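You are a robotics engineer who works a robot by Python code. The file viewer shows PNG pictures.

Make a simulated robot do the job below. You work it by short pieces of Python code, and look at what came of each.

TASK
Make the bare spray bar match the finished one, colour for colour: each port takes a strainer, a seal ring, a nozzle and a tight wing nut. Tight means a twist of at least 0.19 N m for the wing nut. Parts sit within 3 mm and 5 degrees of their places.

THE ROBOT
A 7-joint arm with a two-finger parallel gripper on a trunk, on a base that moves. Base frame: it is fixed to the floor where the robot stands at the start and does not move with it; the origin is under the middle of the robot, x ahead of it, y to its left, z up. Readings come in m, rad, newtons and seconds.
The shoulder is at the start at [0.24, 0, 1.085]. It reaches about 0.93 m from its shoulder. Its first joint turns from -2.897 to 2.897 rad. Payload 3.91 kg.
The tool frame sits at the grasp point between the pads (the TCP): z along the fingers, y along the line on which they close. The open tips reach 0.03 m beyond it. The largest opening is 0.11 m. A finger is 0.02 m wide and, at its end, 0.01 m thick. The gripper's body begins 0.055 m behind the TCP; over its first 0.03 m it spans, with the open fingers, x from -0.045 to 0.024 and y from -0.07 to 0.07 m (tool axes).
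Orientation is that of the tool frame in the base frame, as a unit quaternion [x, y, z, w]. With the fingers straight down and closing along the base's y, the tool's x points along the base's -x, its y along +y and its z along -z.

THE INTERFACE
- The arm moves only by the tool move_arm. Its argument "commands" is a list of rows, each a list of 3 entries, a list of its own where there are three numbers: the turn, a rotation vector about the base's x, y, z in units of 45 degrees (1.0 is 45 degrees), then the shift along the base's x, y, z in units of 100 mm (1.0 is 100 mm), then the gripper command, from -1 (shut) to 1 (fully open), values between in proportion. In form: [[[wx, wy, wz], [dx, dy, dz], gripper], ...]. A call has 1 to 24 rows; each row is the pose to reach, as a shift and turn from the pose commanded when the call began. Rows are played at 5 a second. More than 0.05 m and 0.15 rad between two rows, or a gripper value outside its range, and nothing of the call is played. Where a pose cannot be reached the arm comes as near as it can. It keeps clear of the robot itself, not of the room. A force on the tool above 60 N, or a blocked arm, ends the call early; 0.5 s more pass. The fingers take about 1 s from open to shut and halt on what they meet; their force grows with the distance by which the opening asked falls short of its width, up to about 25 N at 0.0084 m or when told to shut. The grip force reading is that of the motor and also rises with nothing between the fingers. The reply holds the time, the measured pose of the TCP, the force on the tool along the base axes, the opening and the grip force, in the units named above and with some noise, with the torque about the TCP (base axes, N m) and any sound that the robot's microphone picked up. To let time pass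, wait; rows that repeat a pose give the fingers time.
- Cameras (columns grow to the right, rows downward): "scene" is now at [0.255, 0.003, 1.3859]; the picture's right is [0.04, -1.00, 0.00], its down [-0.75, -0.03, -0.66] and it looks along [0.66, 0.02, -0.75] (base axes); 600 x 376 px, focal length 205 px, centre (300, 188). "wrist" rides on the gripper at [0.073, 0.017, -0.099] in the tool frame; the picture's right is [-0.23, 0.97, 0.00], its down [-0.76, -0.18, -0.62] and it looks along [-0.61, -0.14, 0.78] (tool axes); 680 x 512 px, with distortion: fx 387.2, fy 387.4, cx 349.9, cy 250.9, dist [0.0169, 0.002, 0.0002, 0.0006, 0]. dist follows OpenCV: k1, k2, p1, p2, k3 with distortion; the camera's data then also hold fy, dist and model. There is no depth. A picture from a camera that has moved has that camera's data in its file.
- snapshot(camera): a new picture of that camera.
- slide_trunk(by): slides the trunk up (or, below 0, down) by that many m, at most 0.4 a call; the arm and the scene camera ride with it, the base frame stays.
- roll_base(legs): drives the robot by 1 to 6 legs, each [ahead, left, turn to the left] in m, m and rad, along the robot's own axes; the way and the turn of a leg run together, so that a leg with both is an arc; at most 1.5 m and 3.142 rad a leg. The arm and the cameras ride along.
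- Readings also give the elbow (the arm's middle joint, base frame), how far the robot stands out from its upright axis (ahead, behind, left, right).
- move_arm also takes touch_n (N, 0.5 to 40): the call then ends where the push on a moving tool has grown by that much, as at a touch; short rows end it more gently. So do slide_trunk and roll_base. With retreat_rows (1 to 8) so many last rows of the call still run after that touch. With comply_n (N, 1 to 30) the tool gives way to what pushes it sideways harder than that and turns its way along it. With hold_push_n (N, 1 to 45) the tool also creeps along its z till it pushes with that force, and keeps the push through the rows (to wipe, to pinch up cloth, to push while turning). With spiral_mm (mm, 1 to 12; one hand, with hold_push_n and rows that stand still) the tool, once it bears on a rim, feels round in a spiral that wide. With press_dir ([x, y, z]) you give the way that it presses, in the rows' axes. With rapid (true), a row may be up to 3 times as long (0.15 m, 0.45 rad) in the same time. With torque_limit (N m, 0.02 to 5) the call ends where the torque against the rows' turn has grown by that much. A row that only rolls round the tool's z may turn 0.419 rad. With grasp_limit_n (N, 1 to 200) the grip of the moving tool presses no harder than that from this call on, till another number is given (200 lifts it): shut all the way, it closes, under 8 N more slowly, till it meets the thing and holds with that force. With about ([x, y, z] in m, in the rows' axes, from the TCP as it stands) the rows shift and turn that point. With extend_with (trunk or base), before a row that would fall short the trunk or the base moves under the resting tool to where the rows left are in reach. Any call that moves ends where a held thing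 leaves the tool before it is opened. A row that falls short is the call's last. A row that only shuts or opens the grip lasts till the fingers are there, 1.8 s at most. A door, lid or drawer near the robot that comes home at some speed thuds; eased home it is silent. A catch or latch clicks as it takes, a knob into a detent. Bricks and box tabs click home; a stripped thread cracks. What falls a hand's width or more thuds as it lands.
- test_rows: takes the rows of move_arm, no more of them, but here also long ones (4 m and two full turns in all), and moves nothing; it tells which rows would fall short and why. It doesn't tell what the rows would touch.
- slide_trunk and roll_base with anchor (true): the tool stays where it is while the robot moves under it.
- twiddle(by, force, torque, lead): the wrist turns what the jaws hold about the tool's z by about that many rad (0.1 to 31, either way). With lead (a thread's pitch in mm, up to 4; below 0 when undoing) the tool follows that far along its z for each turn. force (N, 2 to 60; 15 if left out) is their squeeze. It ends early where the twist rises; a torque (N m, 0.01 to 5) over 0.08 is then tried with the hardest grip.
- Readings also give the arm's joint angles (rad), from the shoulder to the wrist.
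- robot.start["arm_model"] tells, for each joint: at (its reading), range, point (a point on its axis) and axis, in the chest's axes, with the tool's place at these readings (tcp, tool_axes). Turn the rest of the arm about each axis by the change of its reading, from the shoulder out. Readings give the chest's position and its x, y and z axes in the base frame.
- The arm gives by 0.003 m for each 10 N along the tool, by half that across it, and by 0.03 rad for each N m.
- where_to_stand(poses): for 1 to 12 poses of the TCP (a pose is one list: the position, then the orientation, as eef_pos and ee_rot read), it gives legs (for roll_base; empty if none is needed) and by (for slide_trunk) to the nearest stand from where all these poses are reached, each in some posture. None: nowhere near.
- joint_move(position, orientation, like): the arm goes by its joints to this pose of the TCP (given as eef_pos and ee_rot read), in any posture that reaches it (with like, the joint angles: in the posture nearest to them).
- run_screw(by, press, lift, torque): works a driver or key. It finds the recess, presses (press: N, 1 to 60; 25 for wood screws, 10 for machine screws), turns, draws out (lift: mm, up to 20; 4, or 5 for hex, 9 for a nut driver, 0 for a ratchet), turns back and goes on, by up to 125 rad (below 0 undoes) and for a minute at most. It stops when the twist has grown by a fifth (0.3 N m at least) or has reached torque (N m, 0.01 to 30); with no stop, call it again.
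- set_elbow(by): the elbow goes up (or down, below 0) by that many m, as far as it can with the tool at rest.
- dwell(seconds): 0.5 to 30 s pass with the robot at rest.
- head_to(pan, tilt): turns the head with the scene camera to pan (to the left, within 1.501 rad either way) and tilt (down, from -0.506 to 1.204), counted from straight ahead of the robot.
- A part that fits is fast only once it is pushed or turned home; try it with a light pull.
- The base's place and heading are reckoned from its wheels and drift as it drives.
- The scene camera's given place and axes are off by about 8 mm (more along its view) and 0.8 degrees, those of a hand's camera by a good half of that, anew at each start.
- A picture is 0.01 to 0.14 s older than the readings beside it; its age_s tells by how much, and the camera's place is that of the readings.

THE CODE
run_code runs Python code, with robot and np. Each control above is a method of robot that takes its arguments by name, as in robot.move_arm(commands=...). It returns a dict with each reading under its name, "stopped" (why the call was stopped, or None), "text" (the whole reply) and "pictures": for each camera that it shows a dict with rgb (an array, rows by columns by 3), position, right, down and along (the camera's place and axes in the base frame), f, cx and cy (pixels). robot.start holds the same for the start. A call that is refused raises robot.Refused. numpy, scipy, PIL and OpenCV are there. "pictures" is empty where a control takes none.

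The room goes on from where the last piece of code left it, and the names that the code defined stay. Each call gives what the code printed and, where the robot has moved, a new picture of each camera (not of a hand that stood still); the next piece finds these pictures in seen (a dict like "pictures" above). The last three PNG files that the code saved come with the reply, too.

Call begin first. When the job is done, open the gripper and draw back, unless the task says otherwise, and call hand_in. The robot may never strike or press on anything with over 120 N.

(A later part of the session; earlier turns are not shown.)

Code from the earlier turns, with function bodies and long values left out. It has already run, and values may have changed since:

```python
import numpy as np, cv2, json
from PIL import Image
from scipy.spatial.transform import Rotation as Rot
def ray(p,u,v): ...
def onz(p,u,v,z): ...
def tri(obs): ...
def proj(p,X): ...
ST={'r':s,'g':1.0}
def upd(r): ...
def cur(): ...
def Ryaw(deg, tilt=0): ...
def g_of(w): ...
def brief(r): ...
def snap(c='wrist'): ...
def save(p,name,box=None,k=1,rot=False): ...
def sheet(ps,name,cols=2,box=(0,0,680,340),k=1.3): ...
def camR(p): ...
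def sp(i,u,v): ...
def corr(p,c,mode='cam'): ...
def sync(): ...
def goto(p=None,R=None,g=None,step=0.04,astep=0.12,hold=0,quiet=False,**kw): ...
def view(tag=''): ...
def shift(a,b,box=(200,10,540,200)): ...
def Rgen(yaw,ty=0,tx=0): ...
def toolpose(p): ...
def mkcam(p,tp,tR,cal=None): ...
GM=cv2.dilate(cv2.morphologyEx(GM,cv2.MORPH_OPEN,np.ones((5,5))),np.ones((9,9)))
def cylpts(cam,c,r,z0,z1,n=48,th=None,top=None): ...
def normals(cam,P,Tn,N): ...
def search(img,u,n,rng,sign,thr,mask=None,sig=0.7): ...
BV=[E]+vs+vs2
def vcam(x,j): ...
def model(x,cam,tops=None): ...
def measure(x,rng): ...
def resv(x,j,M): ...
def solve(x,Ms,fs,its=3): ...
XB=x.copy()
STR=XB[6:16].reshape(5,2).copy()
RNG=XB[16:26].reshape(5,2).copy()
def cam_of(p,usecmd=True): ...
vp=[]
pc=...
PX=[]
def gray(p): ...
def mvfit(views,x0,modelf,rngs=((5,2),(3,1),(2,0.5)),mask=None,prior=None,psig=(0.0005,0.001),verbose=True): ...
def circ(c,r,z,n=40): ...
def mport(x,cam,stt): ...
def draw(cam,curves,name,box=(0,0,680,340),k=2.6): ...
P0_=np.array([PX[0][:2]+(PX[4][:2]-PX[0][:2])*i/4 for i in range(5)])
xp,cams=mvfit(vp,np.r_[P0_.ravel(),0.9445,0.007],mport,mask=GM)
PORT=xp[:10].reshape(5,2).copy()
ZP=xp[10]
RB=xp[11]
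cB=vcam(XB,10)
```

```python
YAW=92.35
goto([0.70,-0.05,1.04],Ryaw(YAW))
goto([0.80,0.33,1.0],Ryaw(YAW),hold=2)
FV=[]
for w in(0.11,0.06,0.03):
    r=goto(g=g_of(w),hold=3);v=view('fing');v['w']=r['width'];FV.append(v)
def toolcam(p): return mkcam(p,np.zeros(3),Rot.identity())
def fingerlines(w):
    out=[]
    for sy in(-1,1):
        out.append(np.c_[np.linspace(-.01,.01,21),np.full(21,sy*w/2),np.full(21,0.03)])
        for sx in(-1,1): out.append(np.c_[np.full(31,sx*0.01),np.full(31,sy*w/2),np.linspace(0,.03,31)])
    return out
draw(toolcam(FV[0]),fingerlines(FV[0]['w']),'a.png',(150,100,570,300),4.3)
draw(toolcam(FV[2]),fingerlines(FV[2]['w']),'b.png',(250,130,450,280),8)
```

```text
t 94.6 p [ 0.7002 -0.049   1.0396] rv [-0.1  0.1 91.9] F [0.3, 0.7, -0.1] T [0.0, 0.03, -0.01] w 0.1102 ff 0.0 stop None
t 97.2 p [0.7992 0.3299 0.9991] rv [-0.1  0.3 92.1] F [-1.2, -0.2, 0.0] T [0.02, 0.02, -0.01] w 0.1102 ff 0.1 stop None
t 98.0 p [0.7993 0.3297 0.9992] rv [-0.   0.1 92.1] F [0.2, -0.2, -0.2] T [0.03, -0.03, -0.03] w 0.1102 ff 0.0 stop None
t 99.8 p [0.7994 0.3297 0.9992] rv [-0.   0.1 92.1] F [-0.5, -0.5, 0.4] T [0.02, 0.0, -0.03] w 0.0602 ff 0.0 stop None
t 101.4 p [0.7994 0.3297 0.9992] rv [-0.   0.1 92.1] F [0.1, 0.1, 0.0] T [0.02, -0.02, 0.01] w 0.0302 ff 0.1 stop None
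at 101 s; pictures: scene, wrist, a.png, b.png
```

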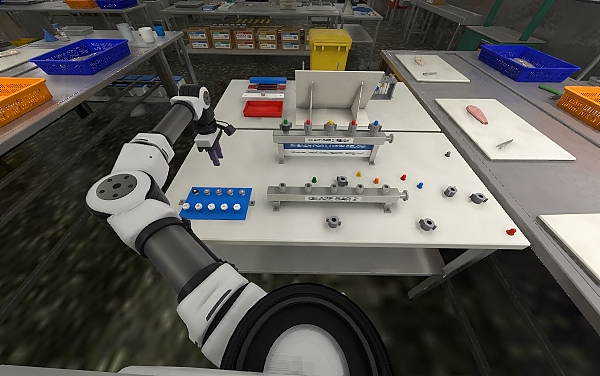

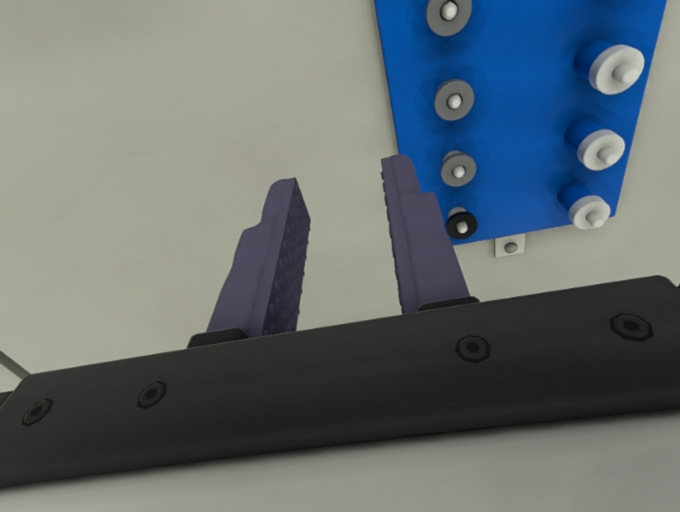

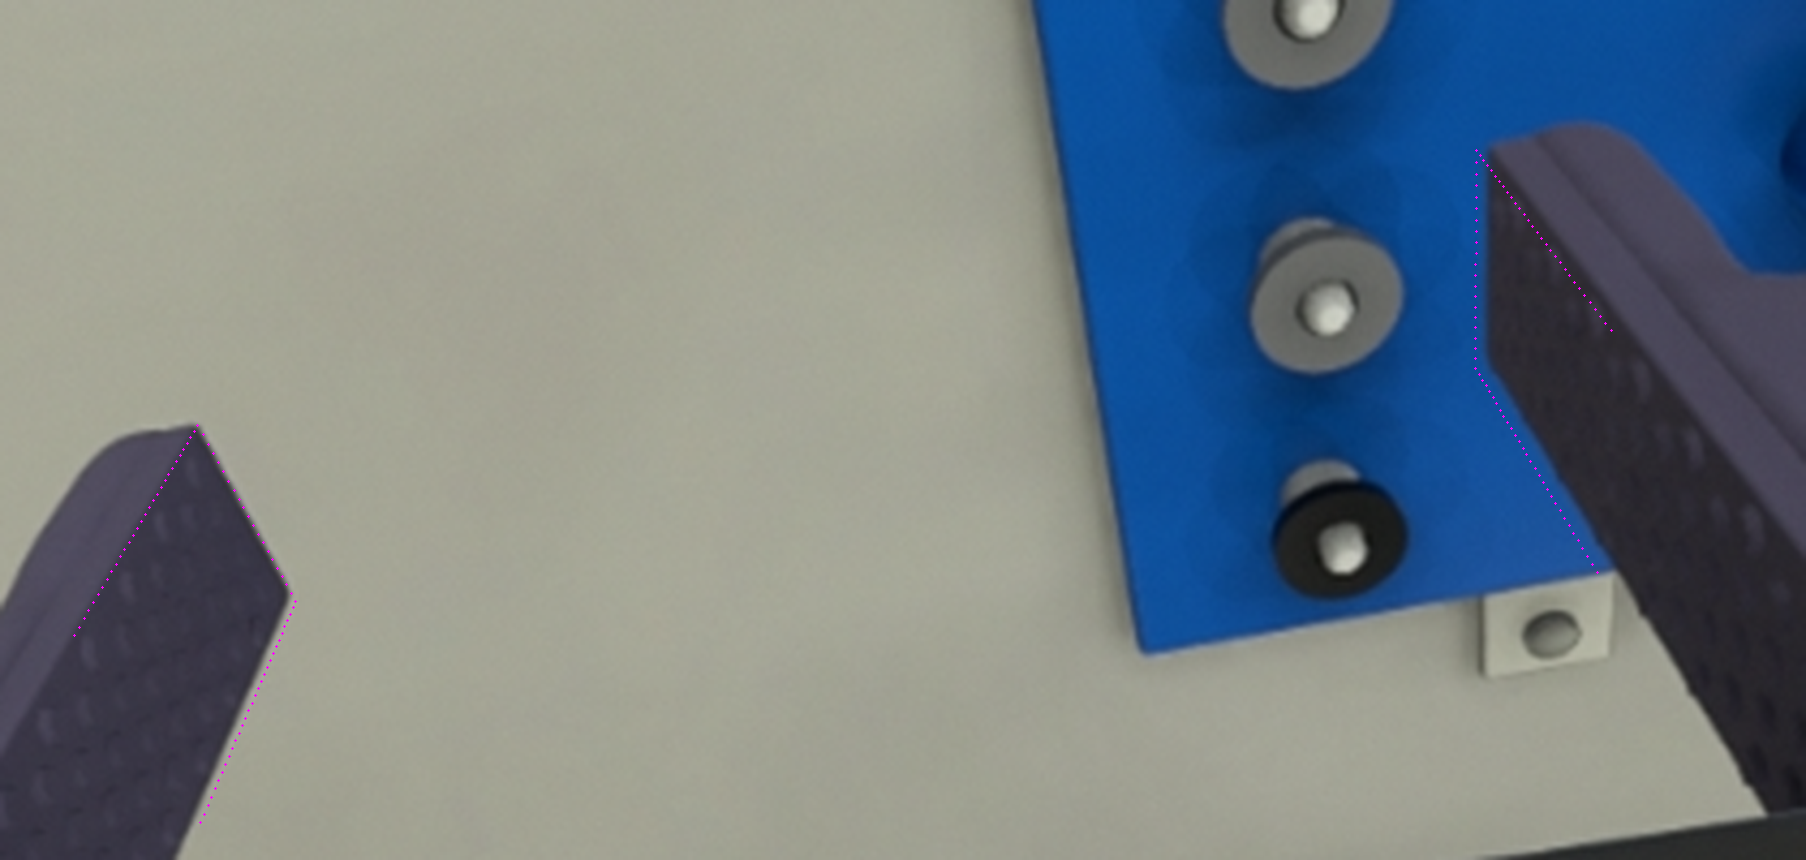

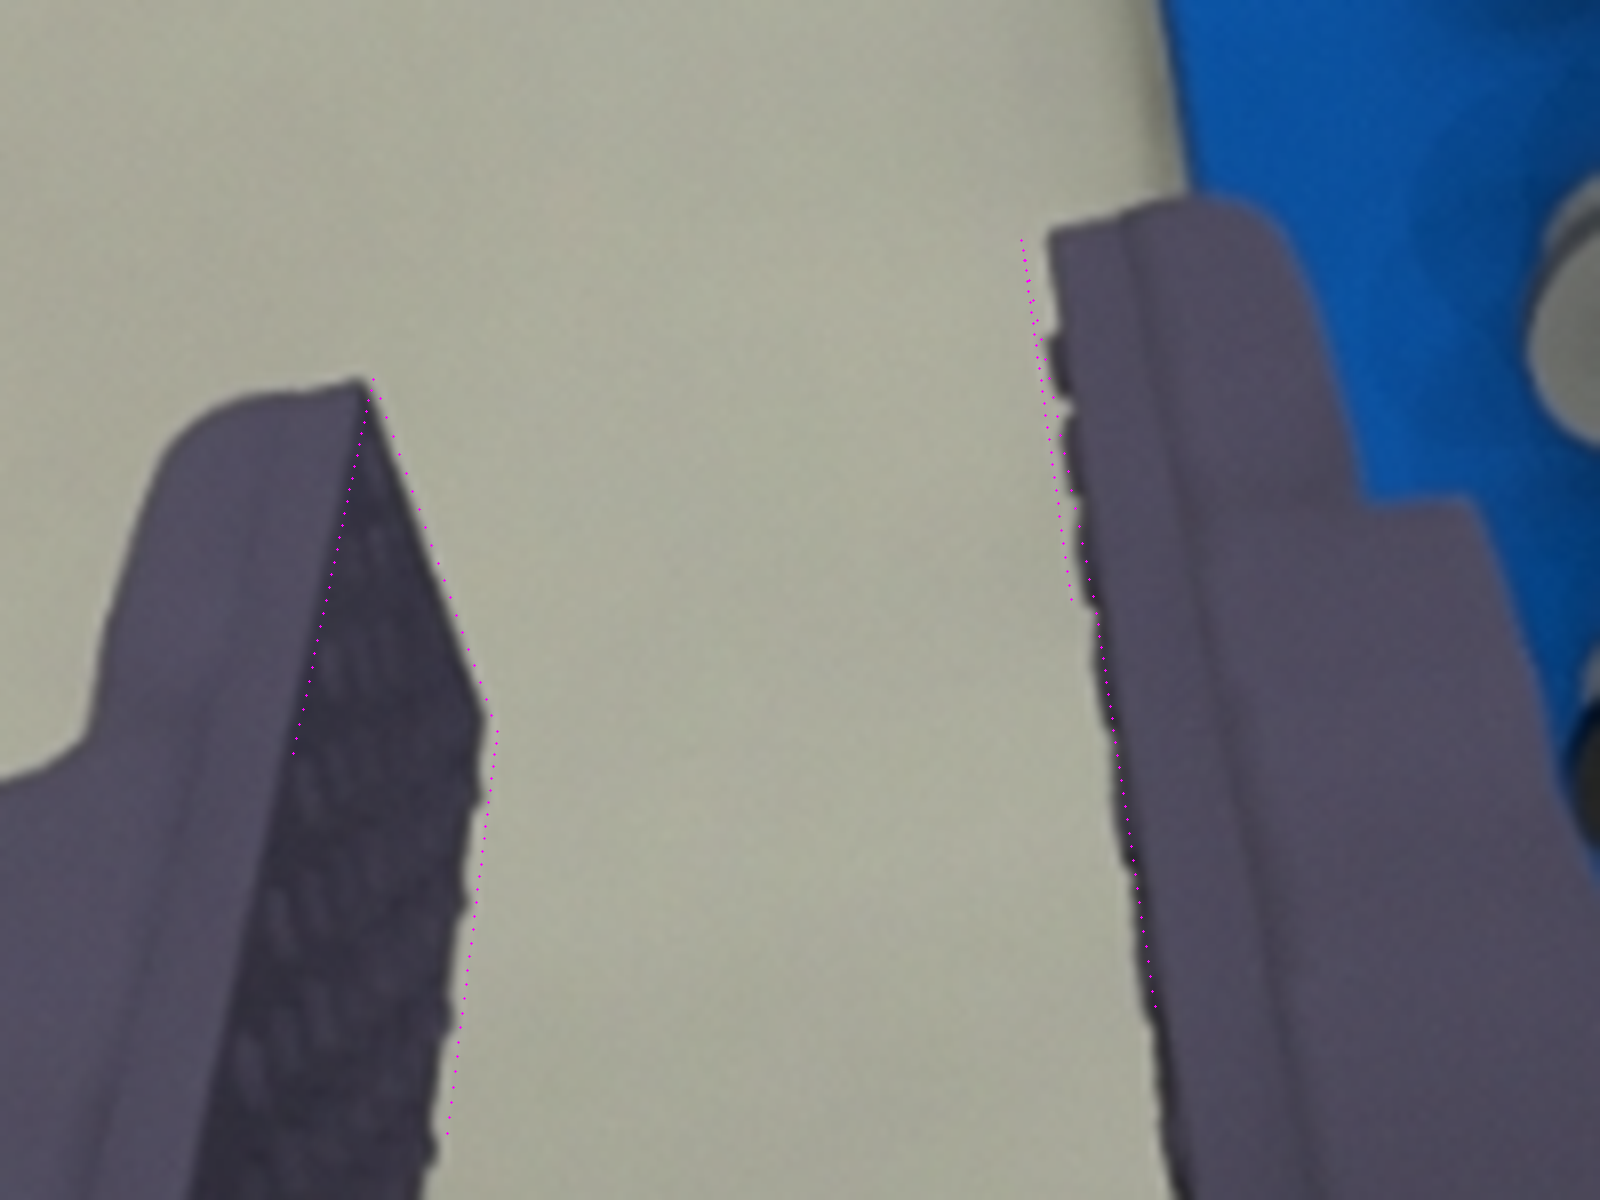

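```python
import warnings; warnings.filterwarnings('ignore')
def fmask(p,w):
    c=toolcam(p);m=np.zeros((512,680),np.uint8)
    for sy in(-1,1):
        for (za,zb,t) in((0.0305,0.005,0.0115),(0.012,-0.05,0.02)):
            P=np.array([[sx*0.0105,sy*(w/2+dy),z] for sx in(-1,1) for dy in(0,t) for z in(za,zb)])
            cv2.fillConvexPoly(m,cv2.convexHull(proj(c,P).astype(np.int32)),1)
    cv2.fillConvexPoly(m,np.array([[0,372],[680,268],[680,512],[0,512]]),1)
    return cv2.dilate(m,np.ones((3,3)))
def ccam(p):
    tp,tR=toolpose(p); return mkcam(p,p['cp'],tR)
def svfit(cam,x0,modelf,mask=None,rngs=((7,3),(4,1.5),(2,0.6)),prior=None):
    x=np.array(x0,float);pr=np.full(len(x),0.05) if prior is None else np.array(prior)
    for rng,fs in rngs:
        m,stt=modelf(x,cam,None);Es=[];Ns=[];Ok=[]
        for P,Tn,N,ch,sg,thr in m:
            u,n=normals(cam,P,Tn,N);e,ok=search(ch(cam),u,n,rng,sg,thr,mask);Es.append(e);Ns.append(n);Ok.append(ok)
        e,n,ok=np.concatenate(Es),np.concatenate(Ns),np.concatenate(Ok)
        def rv(x): return ((proj(cam,np.concatenate([a[0] for a in modelf(x,cam,stt)[0]])[ok])-e[ok])*n[ok]).sum(1)
        if ok.sum()<6: return x,9,0
        for it in range(5):
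            r=rv(x);J=np.stack([(rv(x+1e-6*np.eye(len(x))[k])-r)/1e-6 for k in range(len(x))],1);w=1/(1+(r/fs)**2)/0.36
            x=x-np.linalg.solve(J.T@(J*w[:,None])+np.diag(1/pr**2),J.T@(w*r)+(x-x0)/pr**2)
    r=rv(x);return x,float(np.median(np.abs(r))),int((np.abs(r)<1).sum())
chR=lambda p:p['rgb'][...,0].astype(np.float32)
chG=lambda p:p['rgb'][...,1].astype(np.float32)
chB=lambda p:p['rgb'][...,2].astype(np.float32)
def cylmodel(r,z0,z1,ch,sg,thr):
    def f(x,cam,stt):
        dz=x[2] if len(x)>2 else 0
        P,Tn,N,th,top=cylpts(cam,x,r,z0+dz,z1+dz,72,top=stt);return [(P,Tn,N,ch,sg,thr)],top
    return f
def look(x0,modelf,name=None,extra=None,k=7,**kw):
    v=view();cam=ccam(v);x,med,n=svfit(cam,x0,modelf,fmask(v,ST['r']['width']),**kw)
    print(' look: x',x,'d(mm)',((x[:2]-ST['cp'][:2])*1000).round(2),'med %.2f n %d'%(med,n))
    if name:
        cur_=[a[0] for a in modelf(x,cam,None)[0]];c=proj(cam,cur_[0]).mean(0).astype(int)
        draw(cam,cur_+(extra or []),name,(c[0]-80,c[1]-60,c[0]+80,c[1]+60),k)
    return x,med,n,v
RY=Ryaw(YAW)
mS=cylmodel(0.011,0.8771,0.8852,chR,-1,8)
goto([*STR[4],0.96],RY,g=g_of(0.036))
goto([*STR[4],0.935],hold=2)
x_,med,n,v=look(STR[4],mS,'a.png')
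goto([*x_,0.9085],step=0.01,hold=2)
x_,med,n,v=look(x_,mS,'b.png')
```

```text
t 102.9 p [0.6603 0.2447 0.9604] rv [ 0.1 -0.  92.3] F [-0.1, -0.4, 0.1] T [0.04, 0.03, -0.01] w 0.0362 ff 0.0 stop None
t 103.8 p [0.6606 0.2472 0.9342] rv [ 0.1  0.3 92.1] F [-0.3, 0.2, -0.8] T [0.02, -0.02, 0.0] w 0.0362 ff 0.1 stop None
 look: x [0.6604 0.2459] d(mm) [-0.46 -0.31] med 0.06 n 72
t 104.9 p [0.66   0.2457 0.9078] rv [ 0.1  0.3 92.3] F [0.5, 0.0, 0.1] T [0.0, 0.0, 0.01] w 0.0362 ff 0.1 stop None
 look: x [0.6612 0.2467] d(mm) [0.74 0.82] med 0.07 n 72
at 105 s; pictures: scene, wrist, a.png, b.png
```

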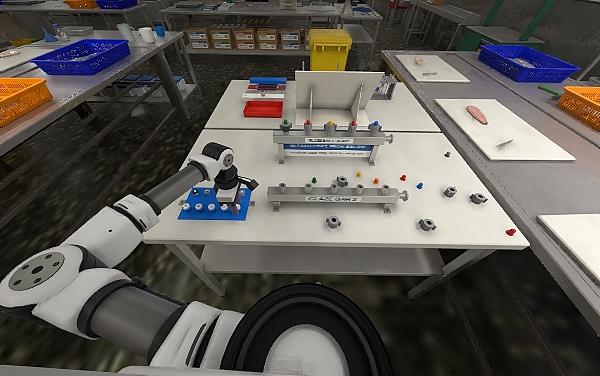

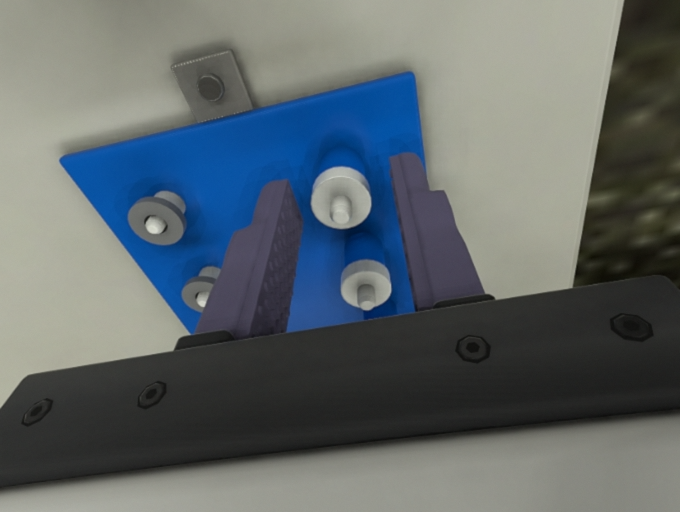

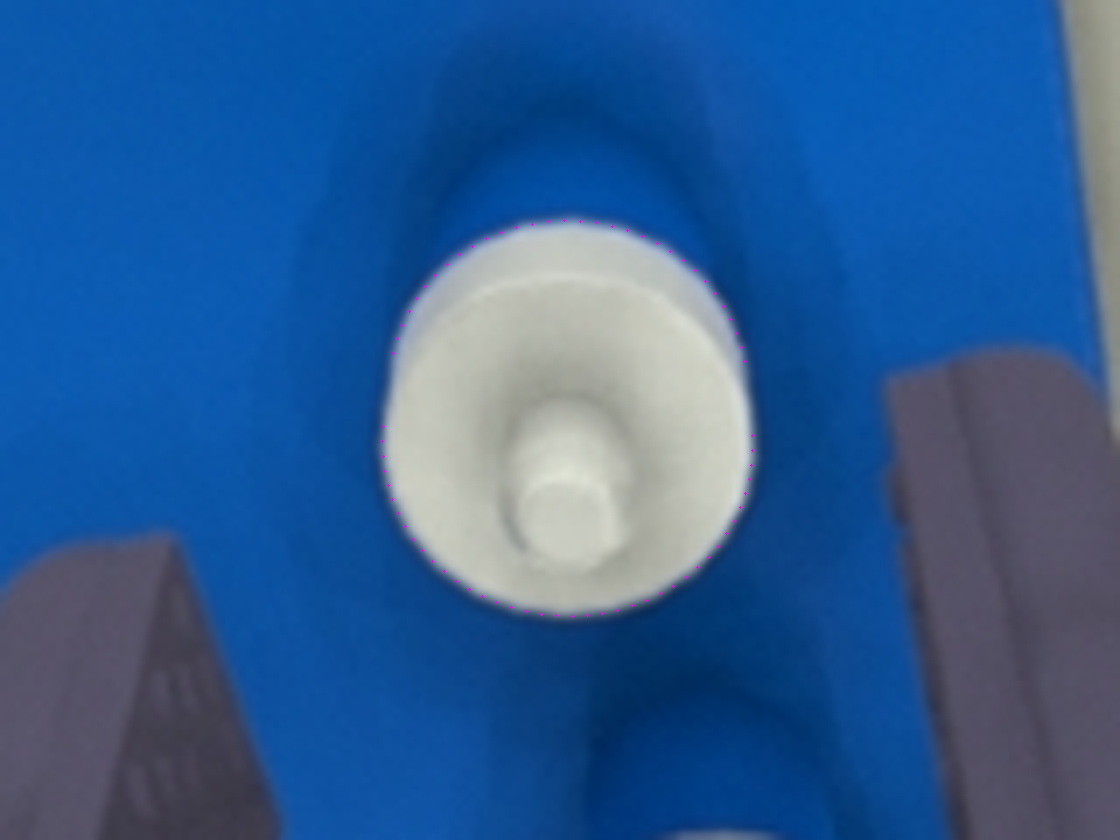

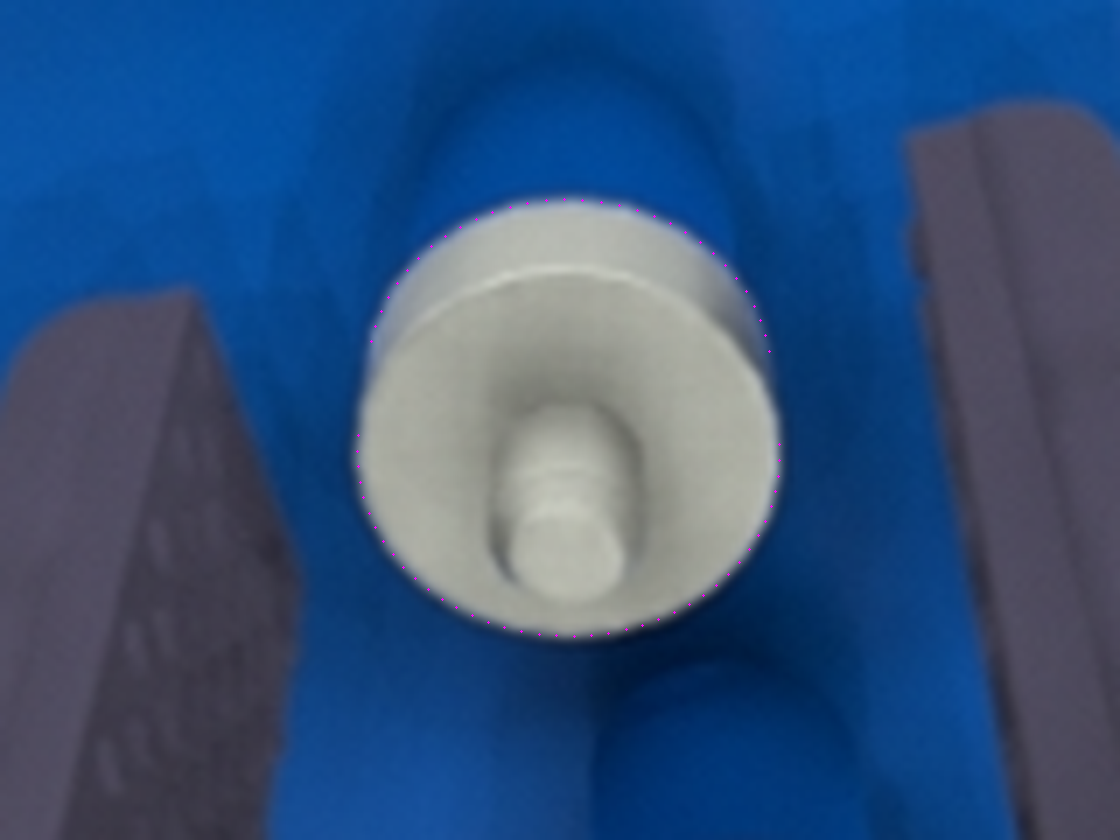

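```python
goto([*x_,0.9085],hold=1)
x2,med,n,v=look(x_,cylmodel(0.011,0.8771,0.8852,chR,-1,8))
x3,med,n=svfit(ccam(v),[*x2,0],mS,fmask(v,0.036));print(x3)
r=goto(g=-1,hold=2,grasp_limit_n=12);print(r['text'])
x2,med,n,v=look(x_,mS,'a.png')
r=goto([*x_,0.915],step=0.004)
r=goto([*x_,0.96],step=0.01,hold=2)
x2,med,n,v=look([*x_,0.0515],mS,'b.png')
```

```text
t 105.4 p [0.6617 0.2471 0.9082] rv [ 0.1  0.3 92.1] F [-0.2, 0.3, 0.7] T [-0.04, -0.01, -0.03] w 0.0362 ff 0.0 stop None
 look: x [0.6609 0.2465] d(mm) [-0.32 -0.25] med 0.08 n 72
[0.6609 0.2464 0.0001]
t 107.6 p [0.6617 0.247  0.9081] rv [ 0.1  0.3 92.1] F [-0.1, 0.1, 0.4] T [-0.01, 0.04, 0.03] w 0.0213 ff 12.4 stop None
time_s: 107.6
eef_pos: [0.6617, 0.247, 0.9081]
ee_rot: [0.72, -0.694, -0.001, 0.002]
contact_force: [-0.1, 0.1, 0.4]
mean force: [-0.23, -0.04, -0.07]
torque: [-0.01, 0.04, 0.03]
width: 0.0213
finger_force: 12.4
joint angles: [-1.45, 1.56, 1.684, 1.845, 1.607, 1.468, 1.134]
elbow: [0.3179, 0.3539, 1.1524]
joints allow a turn about the tool's z of: [1.745, -4.189]
trunk travel left (down, up): [-0.673, 0.01]
robot x, y, heading: [0.0009, 0.004, -0.001]
stands out: [0.718, 0.34, 0.415, 0.34]
chest position: [0.1399, -0.0002, 1.1599]
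chest axes: [[1.0, 0.0, 0.0], [0.0, 1.0, 0.0], [0.0, 0.0, 1.0]]
head pan, tilt: [0.035, 0.852]
 look: x [0.6608 0.2466] d(mm) [-0.36 -0.14] med 0.08 n 43
t 108.4 p [0.6617 0.2459 0.9141] rv [ 0.1  0.3 92.1] F [0.3, 0.1, 0.3] T [0.01, -0.03, -0.02] w 0.0213 ff 12.0 stop None
t 109.9 p [0.6617 0.2464 0.9595] rv [ 0.1  0.3 92.1] F [1.5, -0.2, 0.4] T [0.03, -0.01, 0.01] w 0.0213 ff 12.1 stop None
 look: x [0.6609 0.2466 0.0513] d(mm) [-0.34 -0.1 ] med 0.07 n 33
at 110 s; pictures: scene, wrist, a.png, b.png
```

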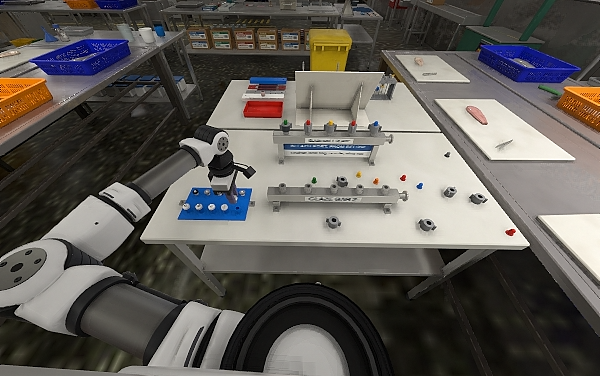

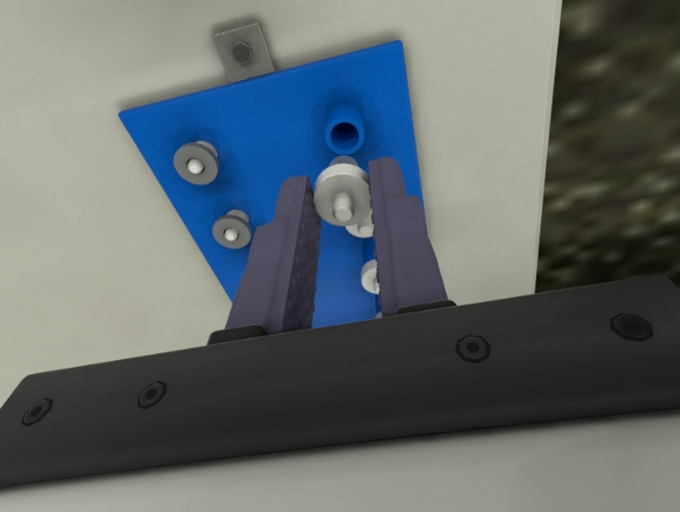

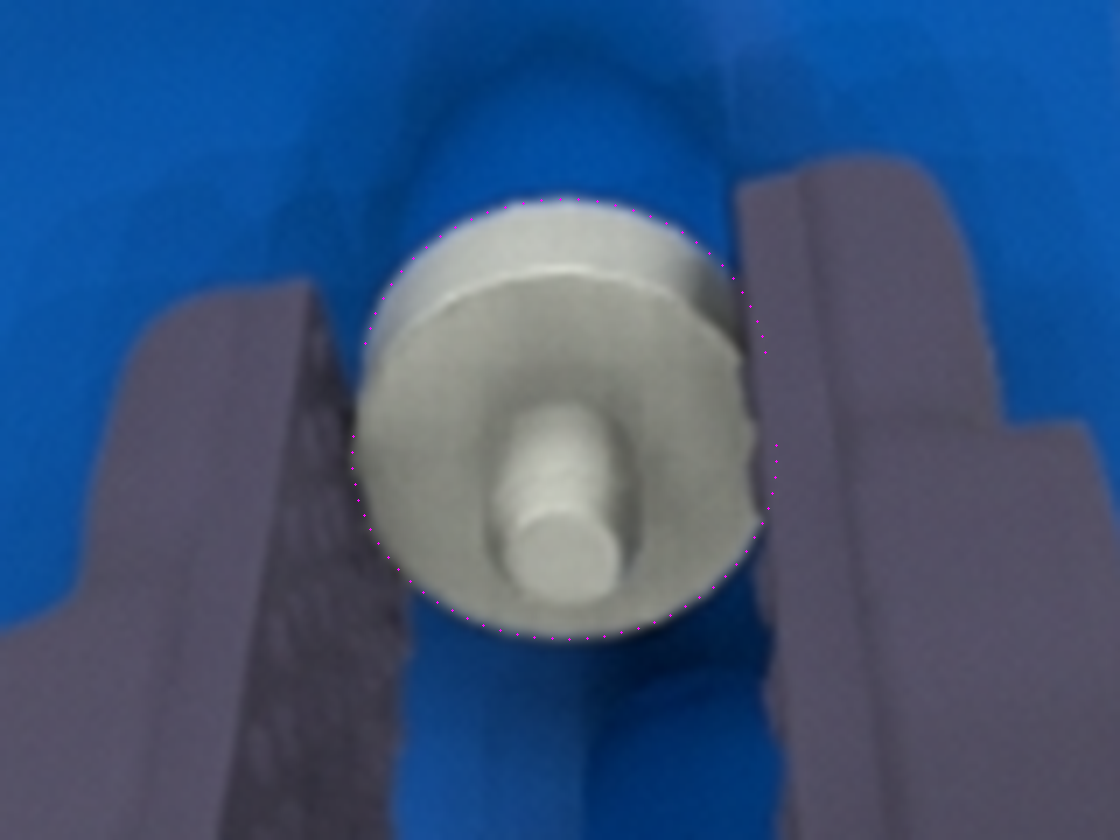

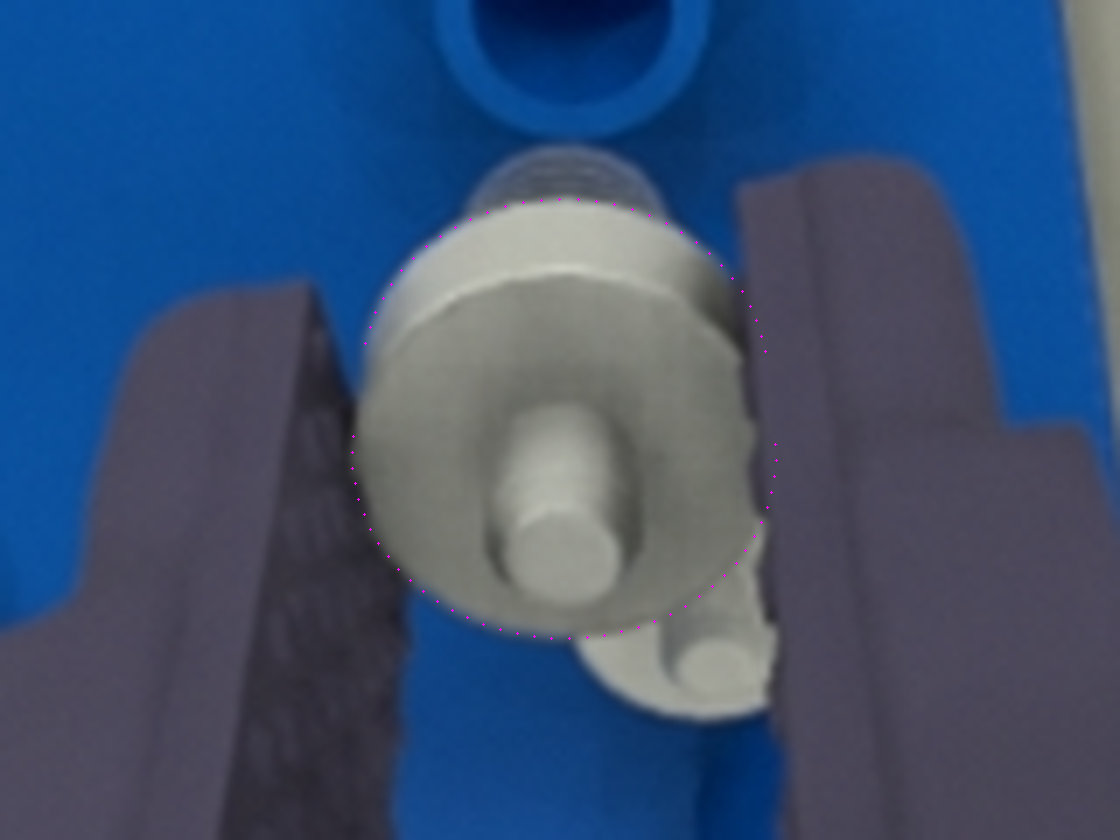

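```python
HELD=[]  # list of (r,z0,z1) in tool z, for masking
_fmask=fmask
def fmask(p,w):
    m=_fmask(p,w);c=toolcam(p)
    for r_,za,zb in HELD:
        P=np.concatenate([circ([0,0],r_,za)[0],circ([0,0],r_,zb)[0]])
        cv2.fillConvexPoly(m,cv2.convexHull(proj(c,P).round().astype(np.int32)),1)
    return m
HELD[:]=[(0.0122,0.023,0.0322),(0.0075,0.03,0.054)]
off=x2[:2]-ST['cp'][:2]
def mP(x,cam,stt): return [(*circ(x,RB,ZP,72),gray,1,4)],None
goto([*x_,1.03])
goto([*(PORT[4]-off),1.03])
goto([*(PORT[4]-off),1.02],hold=2)
xq,med,n,v=look(PORT[4],mP,'a.png')
goto([*(xq-off),1.006],hold=2,step=0.007)
xq2,med,n,v=look(xq,mP,'b.png',rngs=((3,1),(2,.6)))
```

```text
t 110.8 p [0.6616 0.2461 1.0301] rv [ 0.1  0.3 92.1] F [-0.1, 0.0, -0.6] T [0.0, -0.01, 0.01] w 0.0213 ff 11.6 stop None
t 114.0 p [ 0.7333 -0.2711  1.0298] rv [ 0.3  0.1 92.3] F [-0.2, -0.5, 0.9] T [0.02, 0.0, 0.02] w 0.0213 ff 12.2 stop None
t 114.6 p [ 0.7329 -0.2712  1.0193] rv [ 0.3  0.1 92.3] F [0.4, -0.2, -0.1] T [-0.01, 0.0, 0.02] w 0.0213 ff 12.7 stop None
 look: x [ 0.7314 -0.2714] d(mm) [-1.01 -0.13] med 0.08 n 51
t 115.7 p [ 0.7324 -0.2715  1.0058] rv [ 0.1  0.1 92.3] F [0.3, 0.2, 0.1] T [0.0, -0.03, -0.01] w 0.0213 ff 12.3 stop None
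 look: x [ 0.7317 -0.271 ] d(mm) [-0.    0.29] med 0.05 n 32
at 116 s; pictures: scene, wrist, a.png, b.png
```

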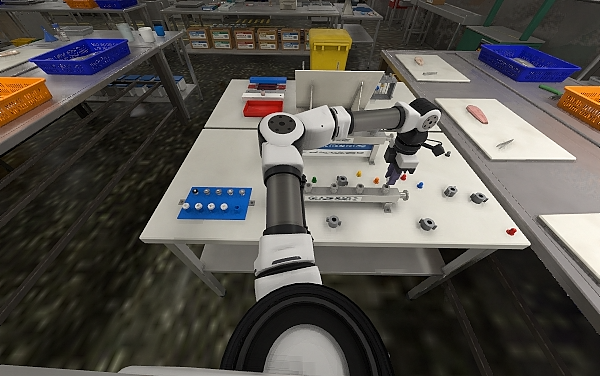

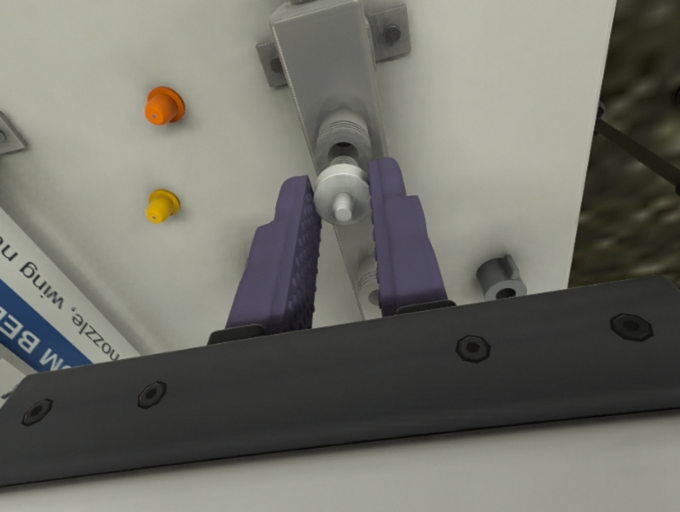

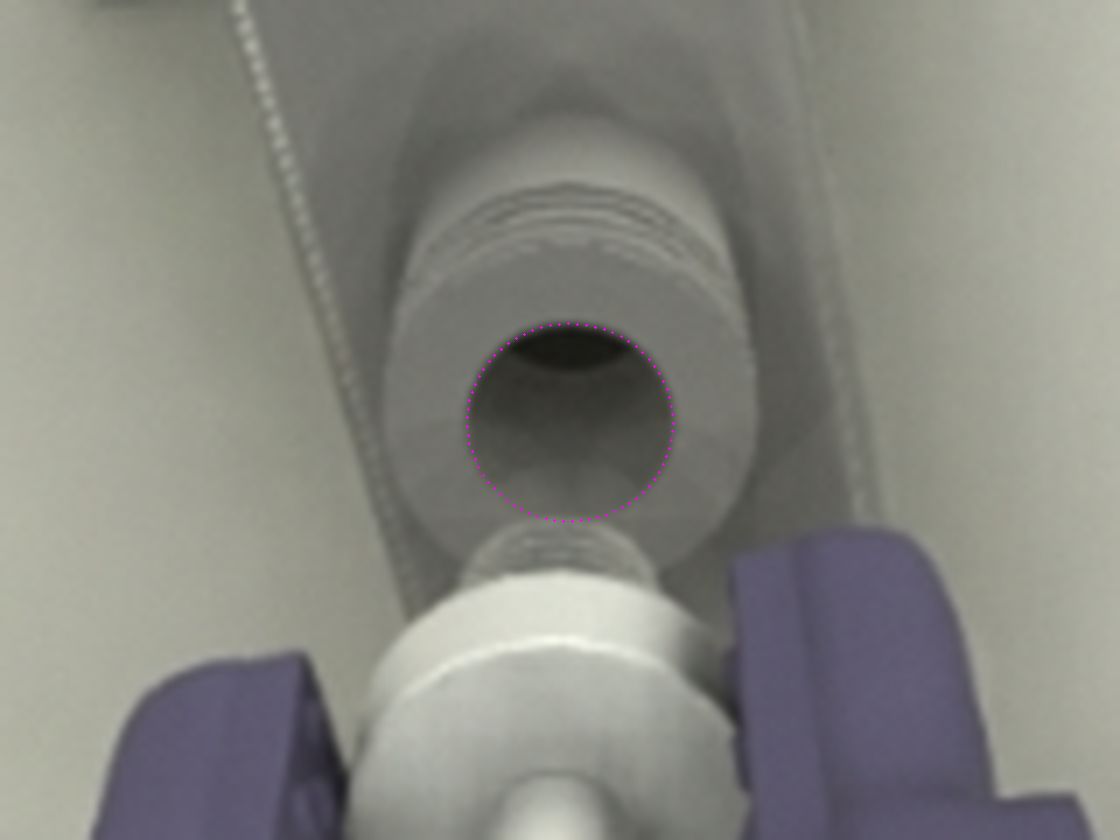

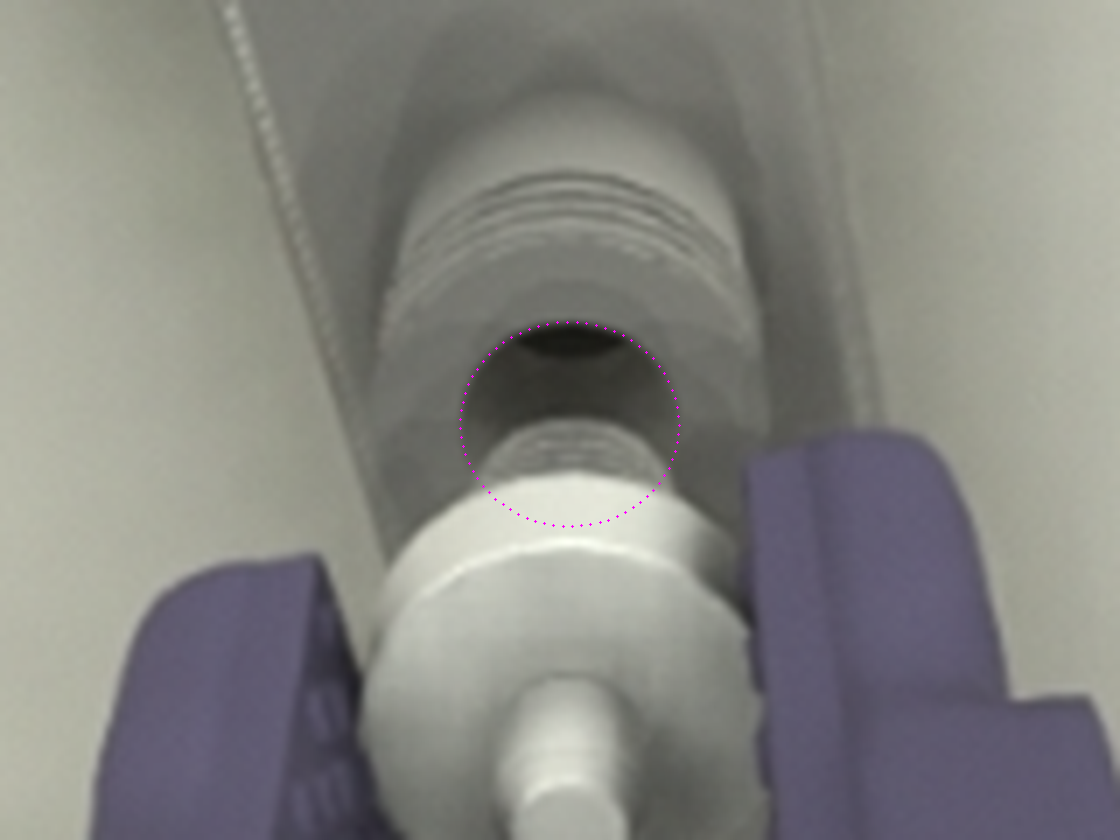

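```python
r=goto([*(xq2-off),1.000],step=0.003)
r=goto([*(xq2-off),0.9745],step=0.002,touch_n=3);print(r['text'])
v=view();save(v,'a.png',(260,110,430,250),7)
```

```text
t 116.7 p [ 0.7326 -0.2721  0.9992] rv [ 0.3  0.1 92.3] F [0.2, -0.2, -0.1] T [0.0, -0.01, 0.02] w 0.0213 ff 11.9 stop None
t 120.1 p [ 0.731  -0.2713  0.9759] rv [ 0.1  0.1 92.3] F [1.1, -0.7, -0.2] T [0.01, 0.02, 0.0] w 0.0213 ff 12.3 stop stopped in row 13: the force on the tool changed by as much as was asked; the commanded pose now lies on the row's line, as far along as the tool got
time_s: 120.1
eef_pos: [0.731, -0.2713, 0.9759]
ee_rot: [0.721, -0.693, -0.001, 0.001]
contact_force: [1.1, -0.7, -0.2]
torque: [0.01, 0.02, 0.0]
width: 0.0213
finger_force: 12.3
joint angles: [-0.271, 1.71, 1.653, 1.553, 1.426, 1.496, 0.262]
elbow: [0.5939, 0.0619, 1.2022]
joints allow a turn about the tool's z of: [2.618, -3.491]
trunk travel left (down, up): [-0.672, 0.01]
robot x, y, heading: [0.0009, 0.004, -0.001]
stands out: [0.789, 0.34, 0.34, 0.372]
chest position: [0.1404, -0.0003, 1.1564]
chest axes: [[1.0, 0.0, 0.0001], [0.0, 1.0, 0.0], [-0.0001, 0.0, 1.0]]
head pan, tilt: [0.035, 0.852]
stopped in row 13: the force on the tool changed by as much as was asked; the commanded pose now lies on the row's line, as far along as the tool got
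at 120 s; pictures: scene, wrist, a.png
```

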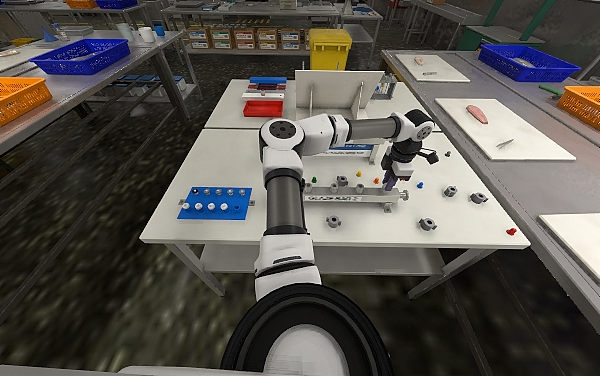

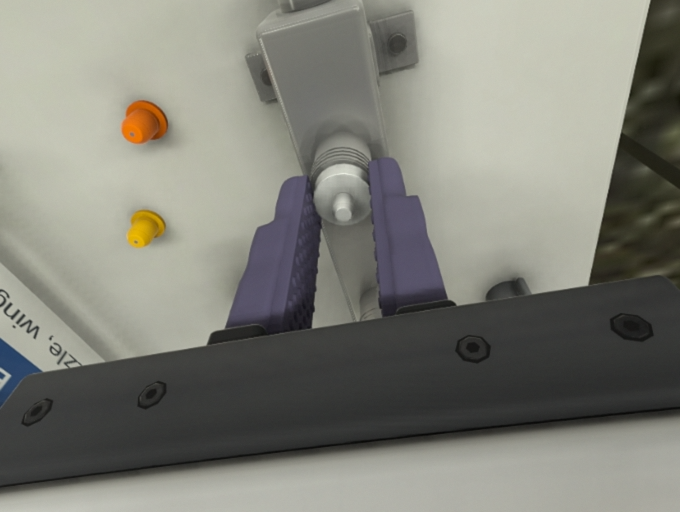

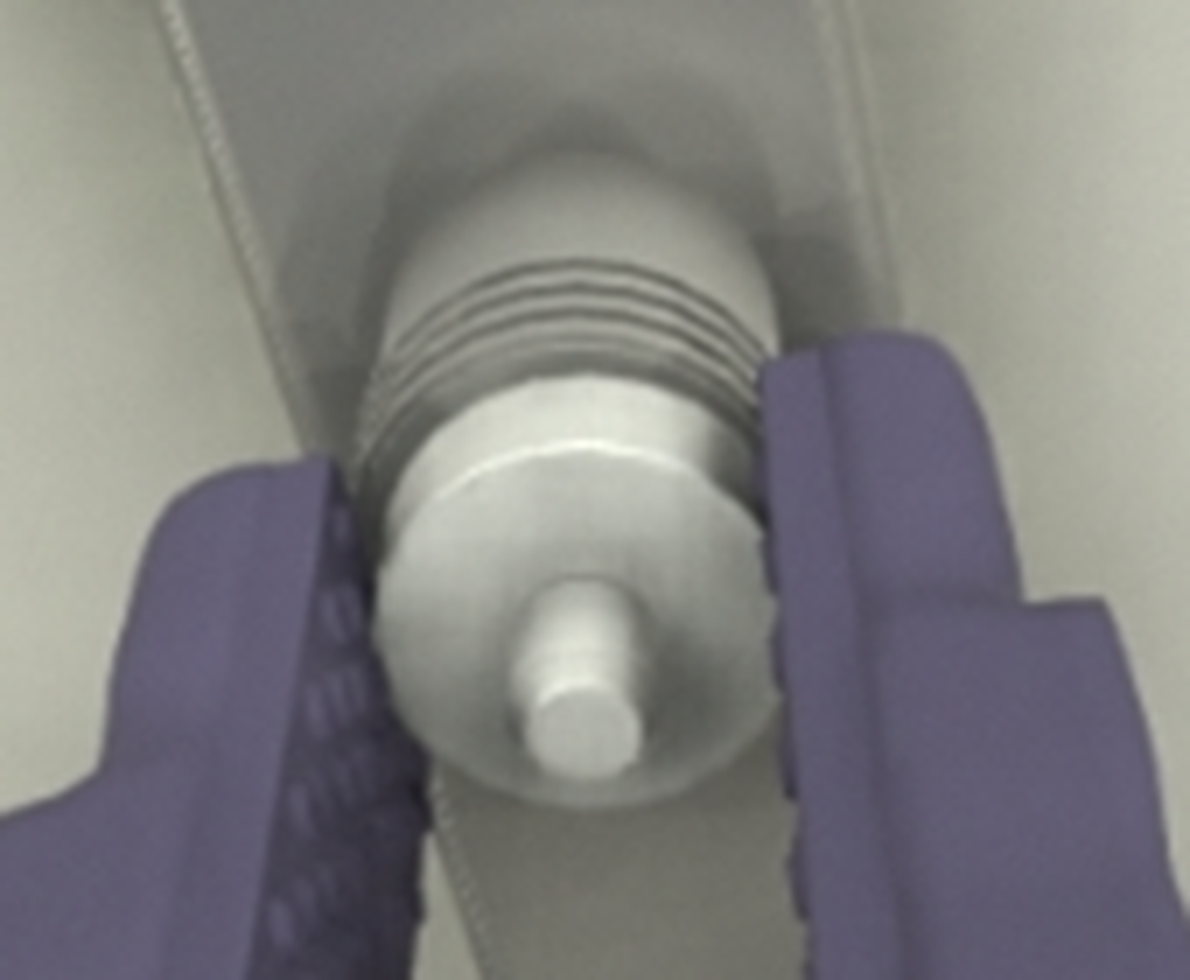

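```python
ST['cp']=np.r_[xq2-off,0.9759];ST['cR']=RY
def goto(p=None,R=None,g=None,step=0.04,astep=0.12,hold=0,quiet=False,**kw):
    p0,R0=ST['cp'],ST['cR']
    if p is None:p=p0
    if R is None:R=R0
    p=np.array(p,float)
    if g is not None: ST['g']=g
    d=p-p0; w=(R*R0.inv()).as_rotvec()
    n=int(max(1,np.ceil(np.linalg.norm(d)/step-1e-6),np.ceil(np.linalg.norm(w)/astep-1e-6)))
    if n+hold>24:
        f=(22-min(hold,4))/n
        r=goto(p0+d*f,Rot.from_rotvec(w*f)*R0,None,step*1.001,astep*1.001,quiet=True,**kw)
        if r['stopped']: return r
        return goto(p,R,None,step,astep,hold,quiet,**kw)
    rows=[[list(w*(i/n)/(np.pi/4)),list(d*(i/n)*10),ST['g']] for i in range(1,n+1)]
    rows+=[rows[-1]]*hold
    r=upd(robot.move_arm(commands=rows,**kw))
    ST['cp'],ST['cR']=p.copy(),R
    pm,Rm=cur()
    if r['stopped'] and "row's line" in r['stopped'] and np.linalg.norm(d)>1e-4 and np.linalg.norm(w)<0.02:
        f=(pm-p0)@d/(d@d);ST['cp']=p0+f*d;r['stopped']='touch'
    elif r['stopped'] or np.linalg.norm(pm-p)>0.006 or (Rm*R.inv()).magnitude()>0.04:
        if not r['stopped']: print('!! off target',pm-p,(Rm*R.inv()).as_rotvec(degrees=True), r['text'][-300:])
        sync()
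    elif np.linalg.norm(d)>0.003 and abs(r['contact_force'][2])<2:
        ST['cp'][2]+=0.2*(pm[2]-p[2])
    snd=[l for l in r['text'].split('\n') if 'sound' in l.lower() or 'heard' in l.lower()]
    if snd: print('SOUND',snd)
    if not quiet or r['stopped']: brief(r)
    return r
def go(*a,**k):
    k.setdefault('quiet',True);r=goto(*a,**k)
    if r['stopped'] and 'touch_n' not in k: raise RuntimeError(r['stopped'])
    return r
def xy(): return ST['cp'][:2].copy()
def crop(v,c=(345,185),k=4,hw=(70,65)): return Image.fromarray(v['rgb']).crop((c[0]-hw[0],c[1]-hw[1],c[0]+hw[0],c[1]+hw[1])).resize((2*hw[0]*k,2*hw[1]*k),Image.LANCZOS)
def strip(vl,name,cols=3,**kw):
    ims=[crop(v,**kw) for v in vl];w,h=ims[0].size;o=Image.new('RGB',(w*min(cols,len(ims)),h*((len(ims)+cols-1)//cols)))
    for i,im in enumerate(ims):o.paste(im,((i%cols)*w,(i//cols)*h))
    o.save(name)
LOG=[]
def release(w=0.034,up=1.005):
    go(g=g_of(w),hold=1);HELD[:]=[];LOG.append(view())
    go([*xy(),up],step=0.01,hold=1);LOG.append(view())
def pick_strainer(i):
    go([*xy(),1.02]);go([*STR[i],1.02],RY,g=g_of(0.036));go([*STR[i],0.93],hold=2)
    x_,med,n,v=look(STR[i],mS);assert n>45 and np.linalg.norm(x_-STR[i])<0.003
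    go([*x_,0.9085],step=0.01,hold=2)
    x_,med,n,v=look(x_,mS);assert n>45
    if np.linalg.norm(x_-xy())>0.0005: go([*(xy()+0.7*(x_-xy())),0.9085],hold=1)
    r=goto(g=-1,hold=1,grasp_limit_n=12);assert 0.019<r['width']<0.023
    go([*xy(),0.915],step=0.004);go([*xy(),0.95],step=0.01,hold=1)
    x2,med,n,v=look([*xy(),ST['cp'][2]-0.9085],mS,prior=[0.05,0.05,0.0005]);LOG.append(v);assert n>20
    HELD[:]=[(0.0122,0.023,0.0322),(0.0075,0.03,0.054)]
    return x2[:2]-xy()
def place_strainer(k,off):
    go([*xy(),1.03]);go([*(PORT[k]-off),1.03]);go([*(PORT[k]-off),1.018],hold=2)
    xq,med,n,v=look(PORT[k],mP);assert n>25 and np.linalg.norm(xq-PORT[k])<0.003
    go([*(xq-off),1.005],hold=2,step=0.007)
    xq2,med,n,v=look(xq,mP,rngs=((3,1),(2,.6)));LOG.append(v);assert n>15
    go([*(xq2-off),1.000],step=0.003)
    r=goto([*(xq2-off),0.9745],step=0.002,touch_n=3);LOG.append(view())
    assert r['eef_pos'][2]<0.9785,'not seated'
    release()
release()
off=pick_strainer(3);place_strainer(3,off)
strip(LOG[-7:],'a.png',4,k=3)
```

```text
look: x [0.6601 0.291 ] d(mm) [ 1.   -0.11] med 0.05 n 72
 look: x [0.6597 0.291 ] d(mm) [-0.35  0.  ] med 0.07 n 72
t 130.2 p [0.6593 0.2909 0.9077] rv [ 0.3 -0.1 92.1] F [0.7, 0.1, -0.1] T [-0.02, -0.02, -0.01] w 0.0207 ff 11.9 stop None
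 look: x [0.6598 0.2913 0.0411] d(mm) [-0.3   0.26] med 0.10 n 37
 look: x [ 0.7276 -0.1807] d(mm) [-1.02  1.02] med 0.10 n 46
 look: x [ 0.728  -0.1811] d(mm) [ 0.1  -0.08] med 0.09 n 32
t 141.5 p [ 0.7286 -0.1825  0.976 ] rv [ 0.3 -0.1 92.1] F [-0.8, 0.2, 0.8] T [-0.02, -0.02, 0.0] w 0.0207 ff 12.4 stop touch
at 143 s; pictures: scene, wrist, a.png
```

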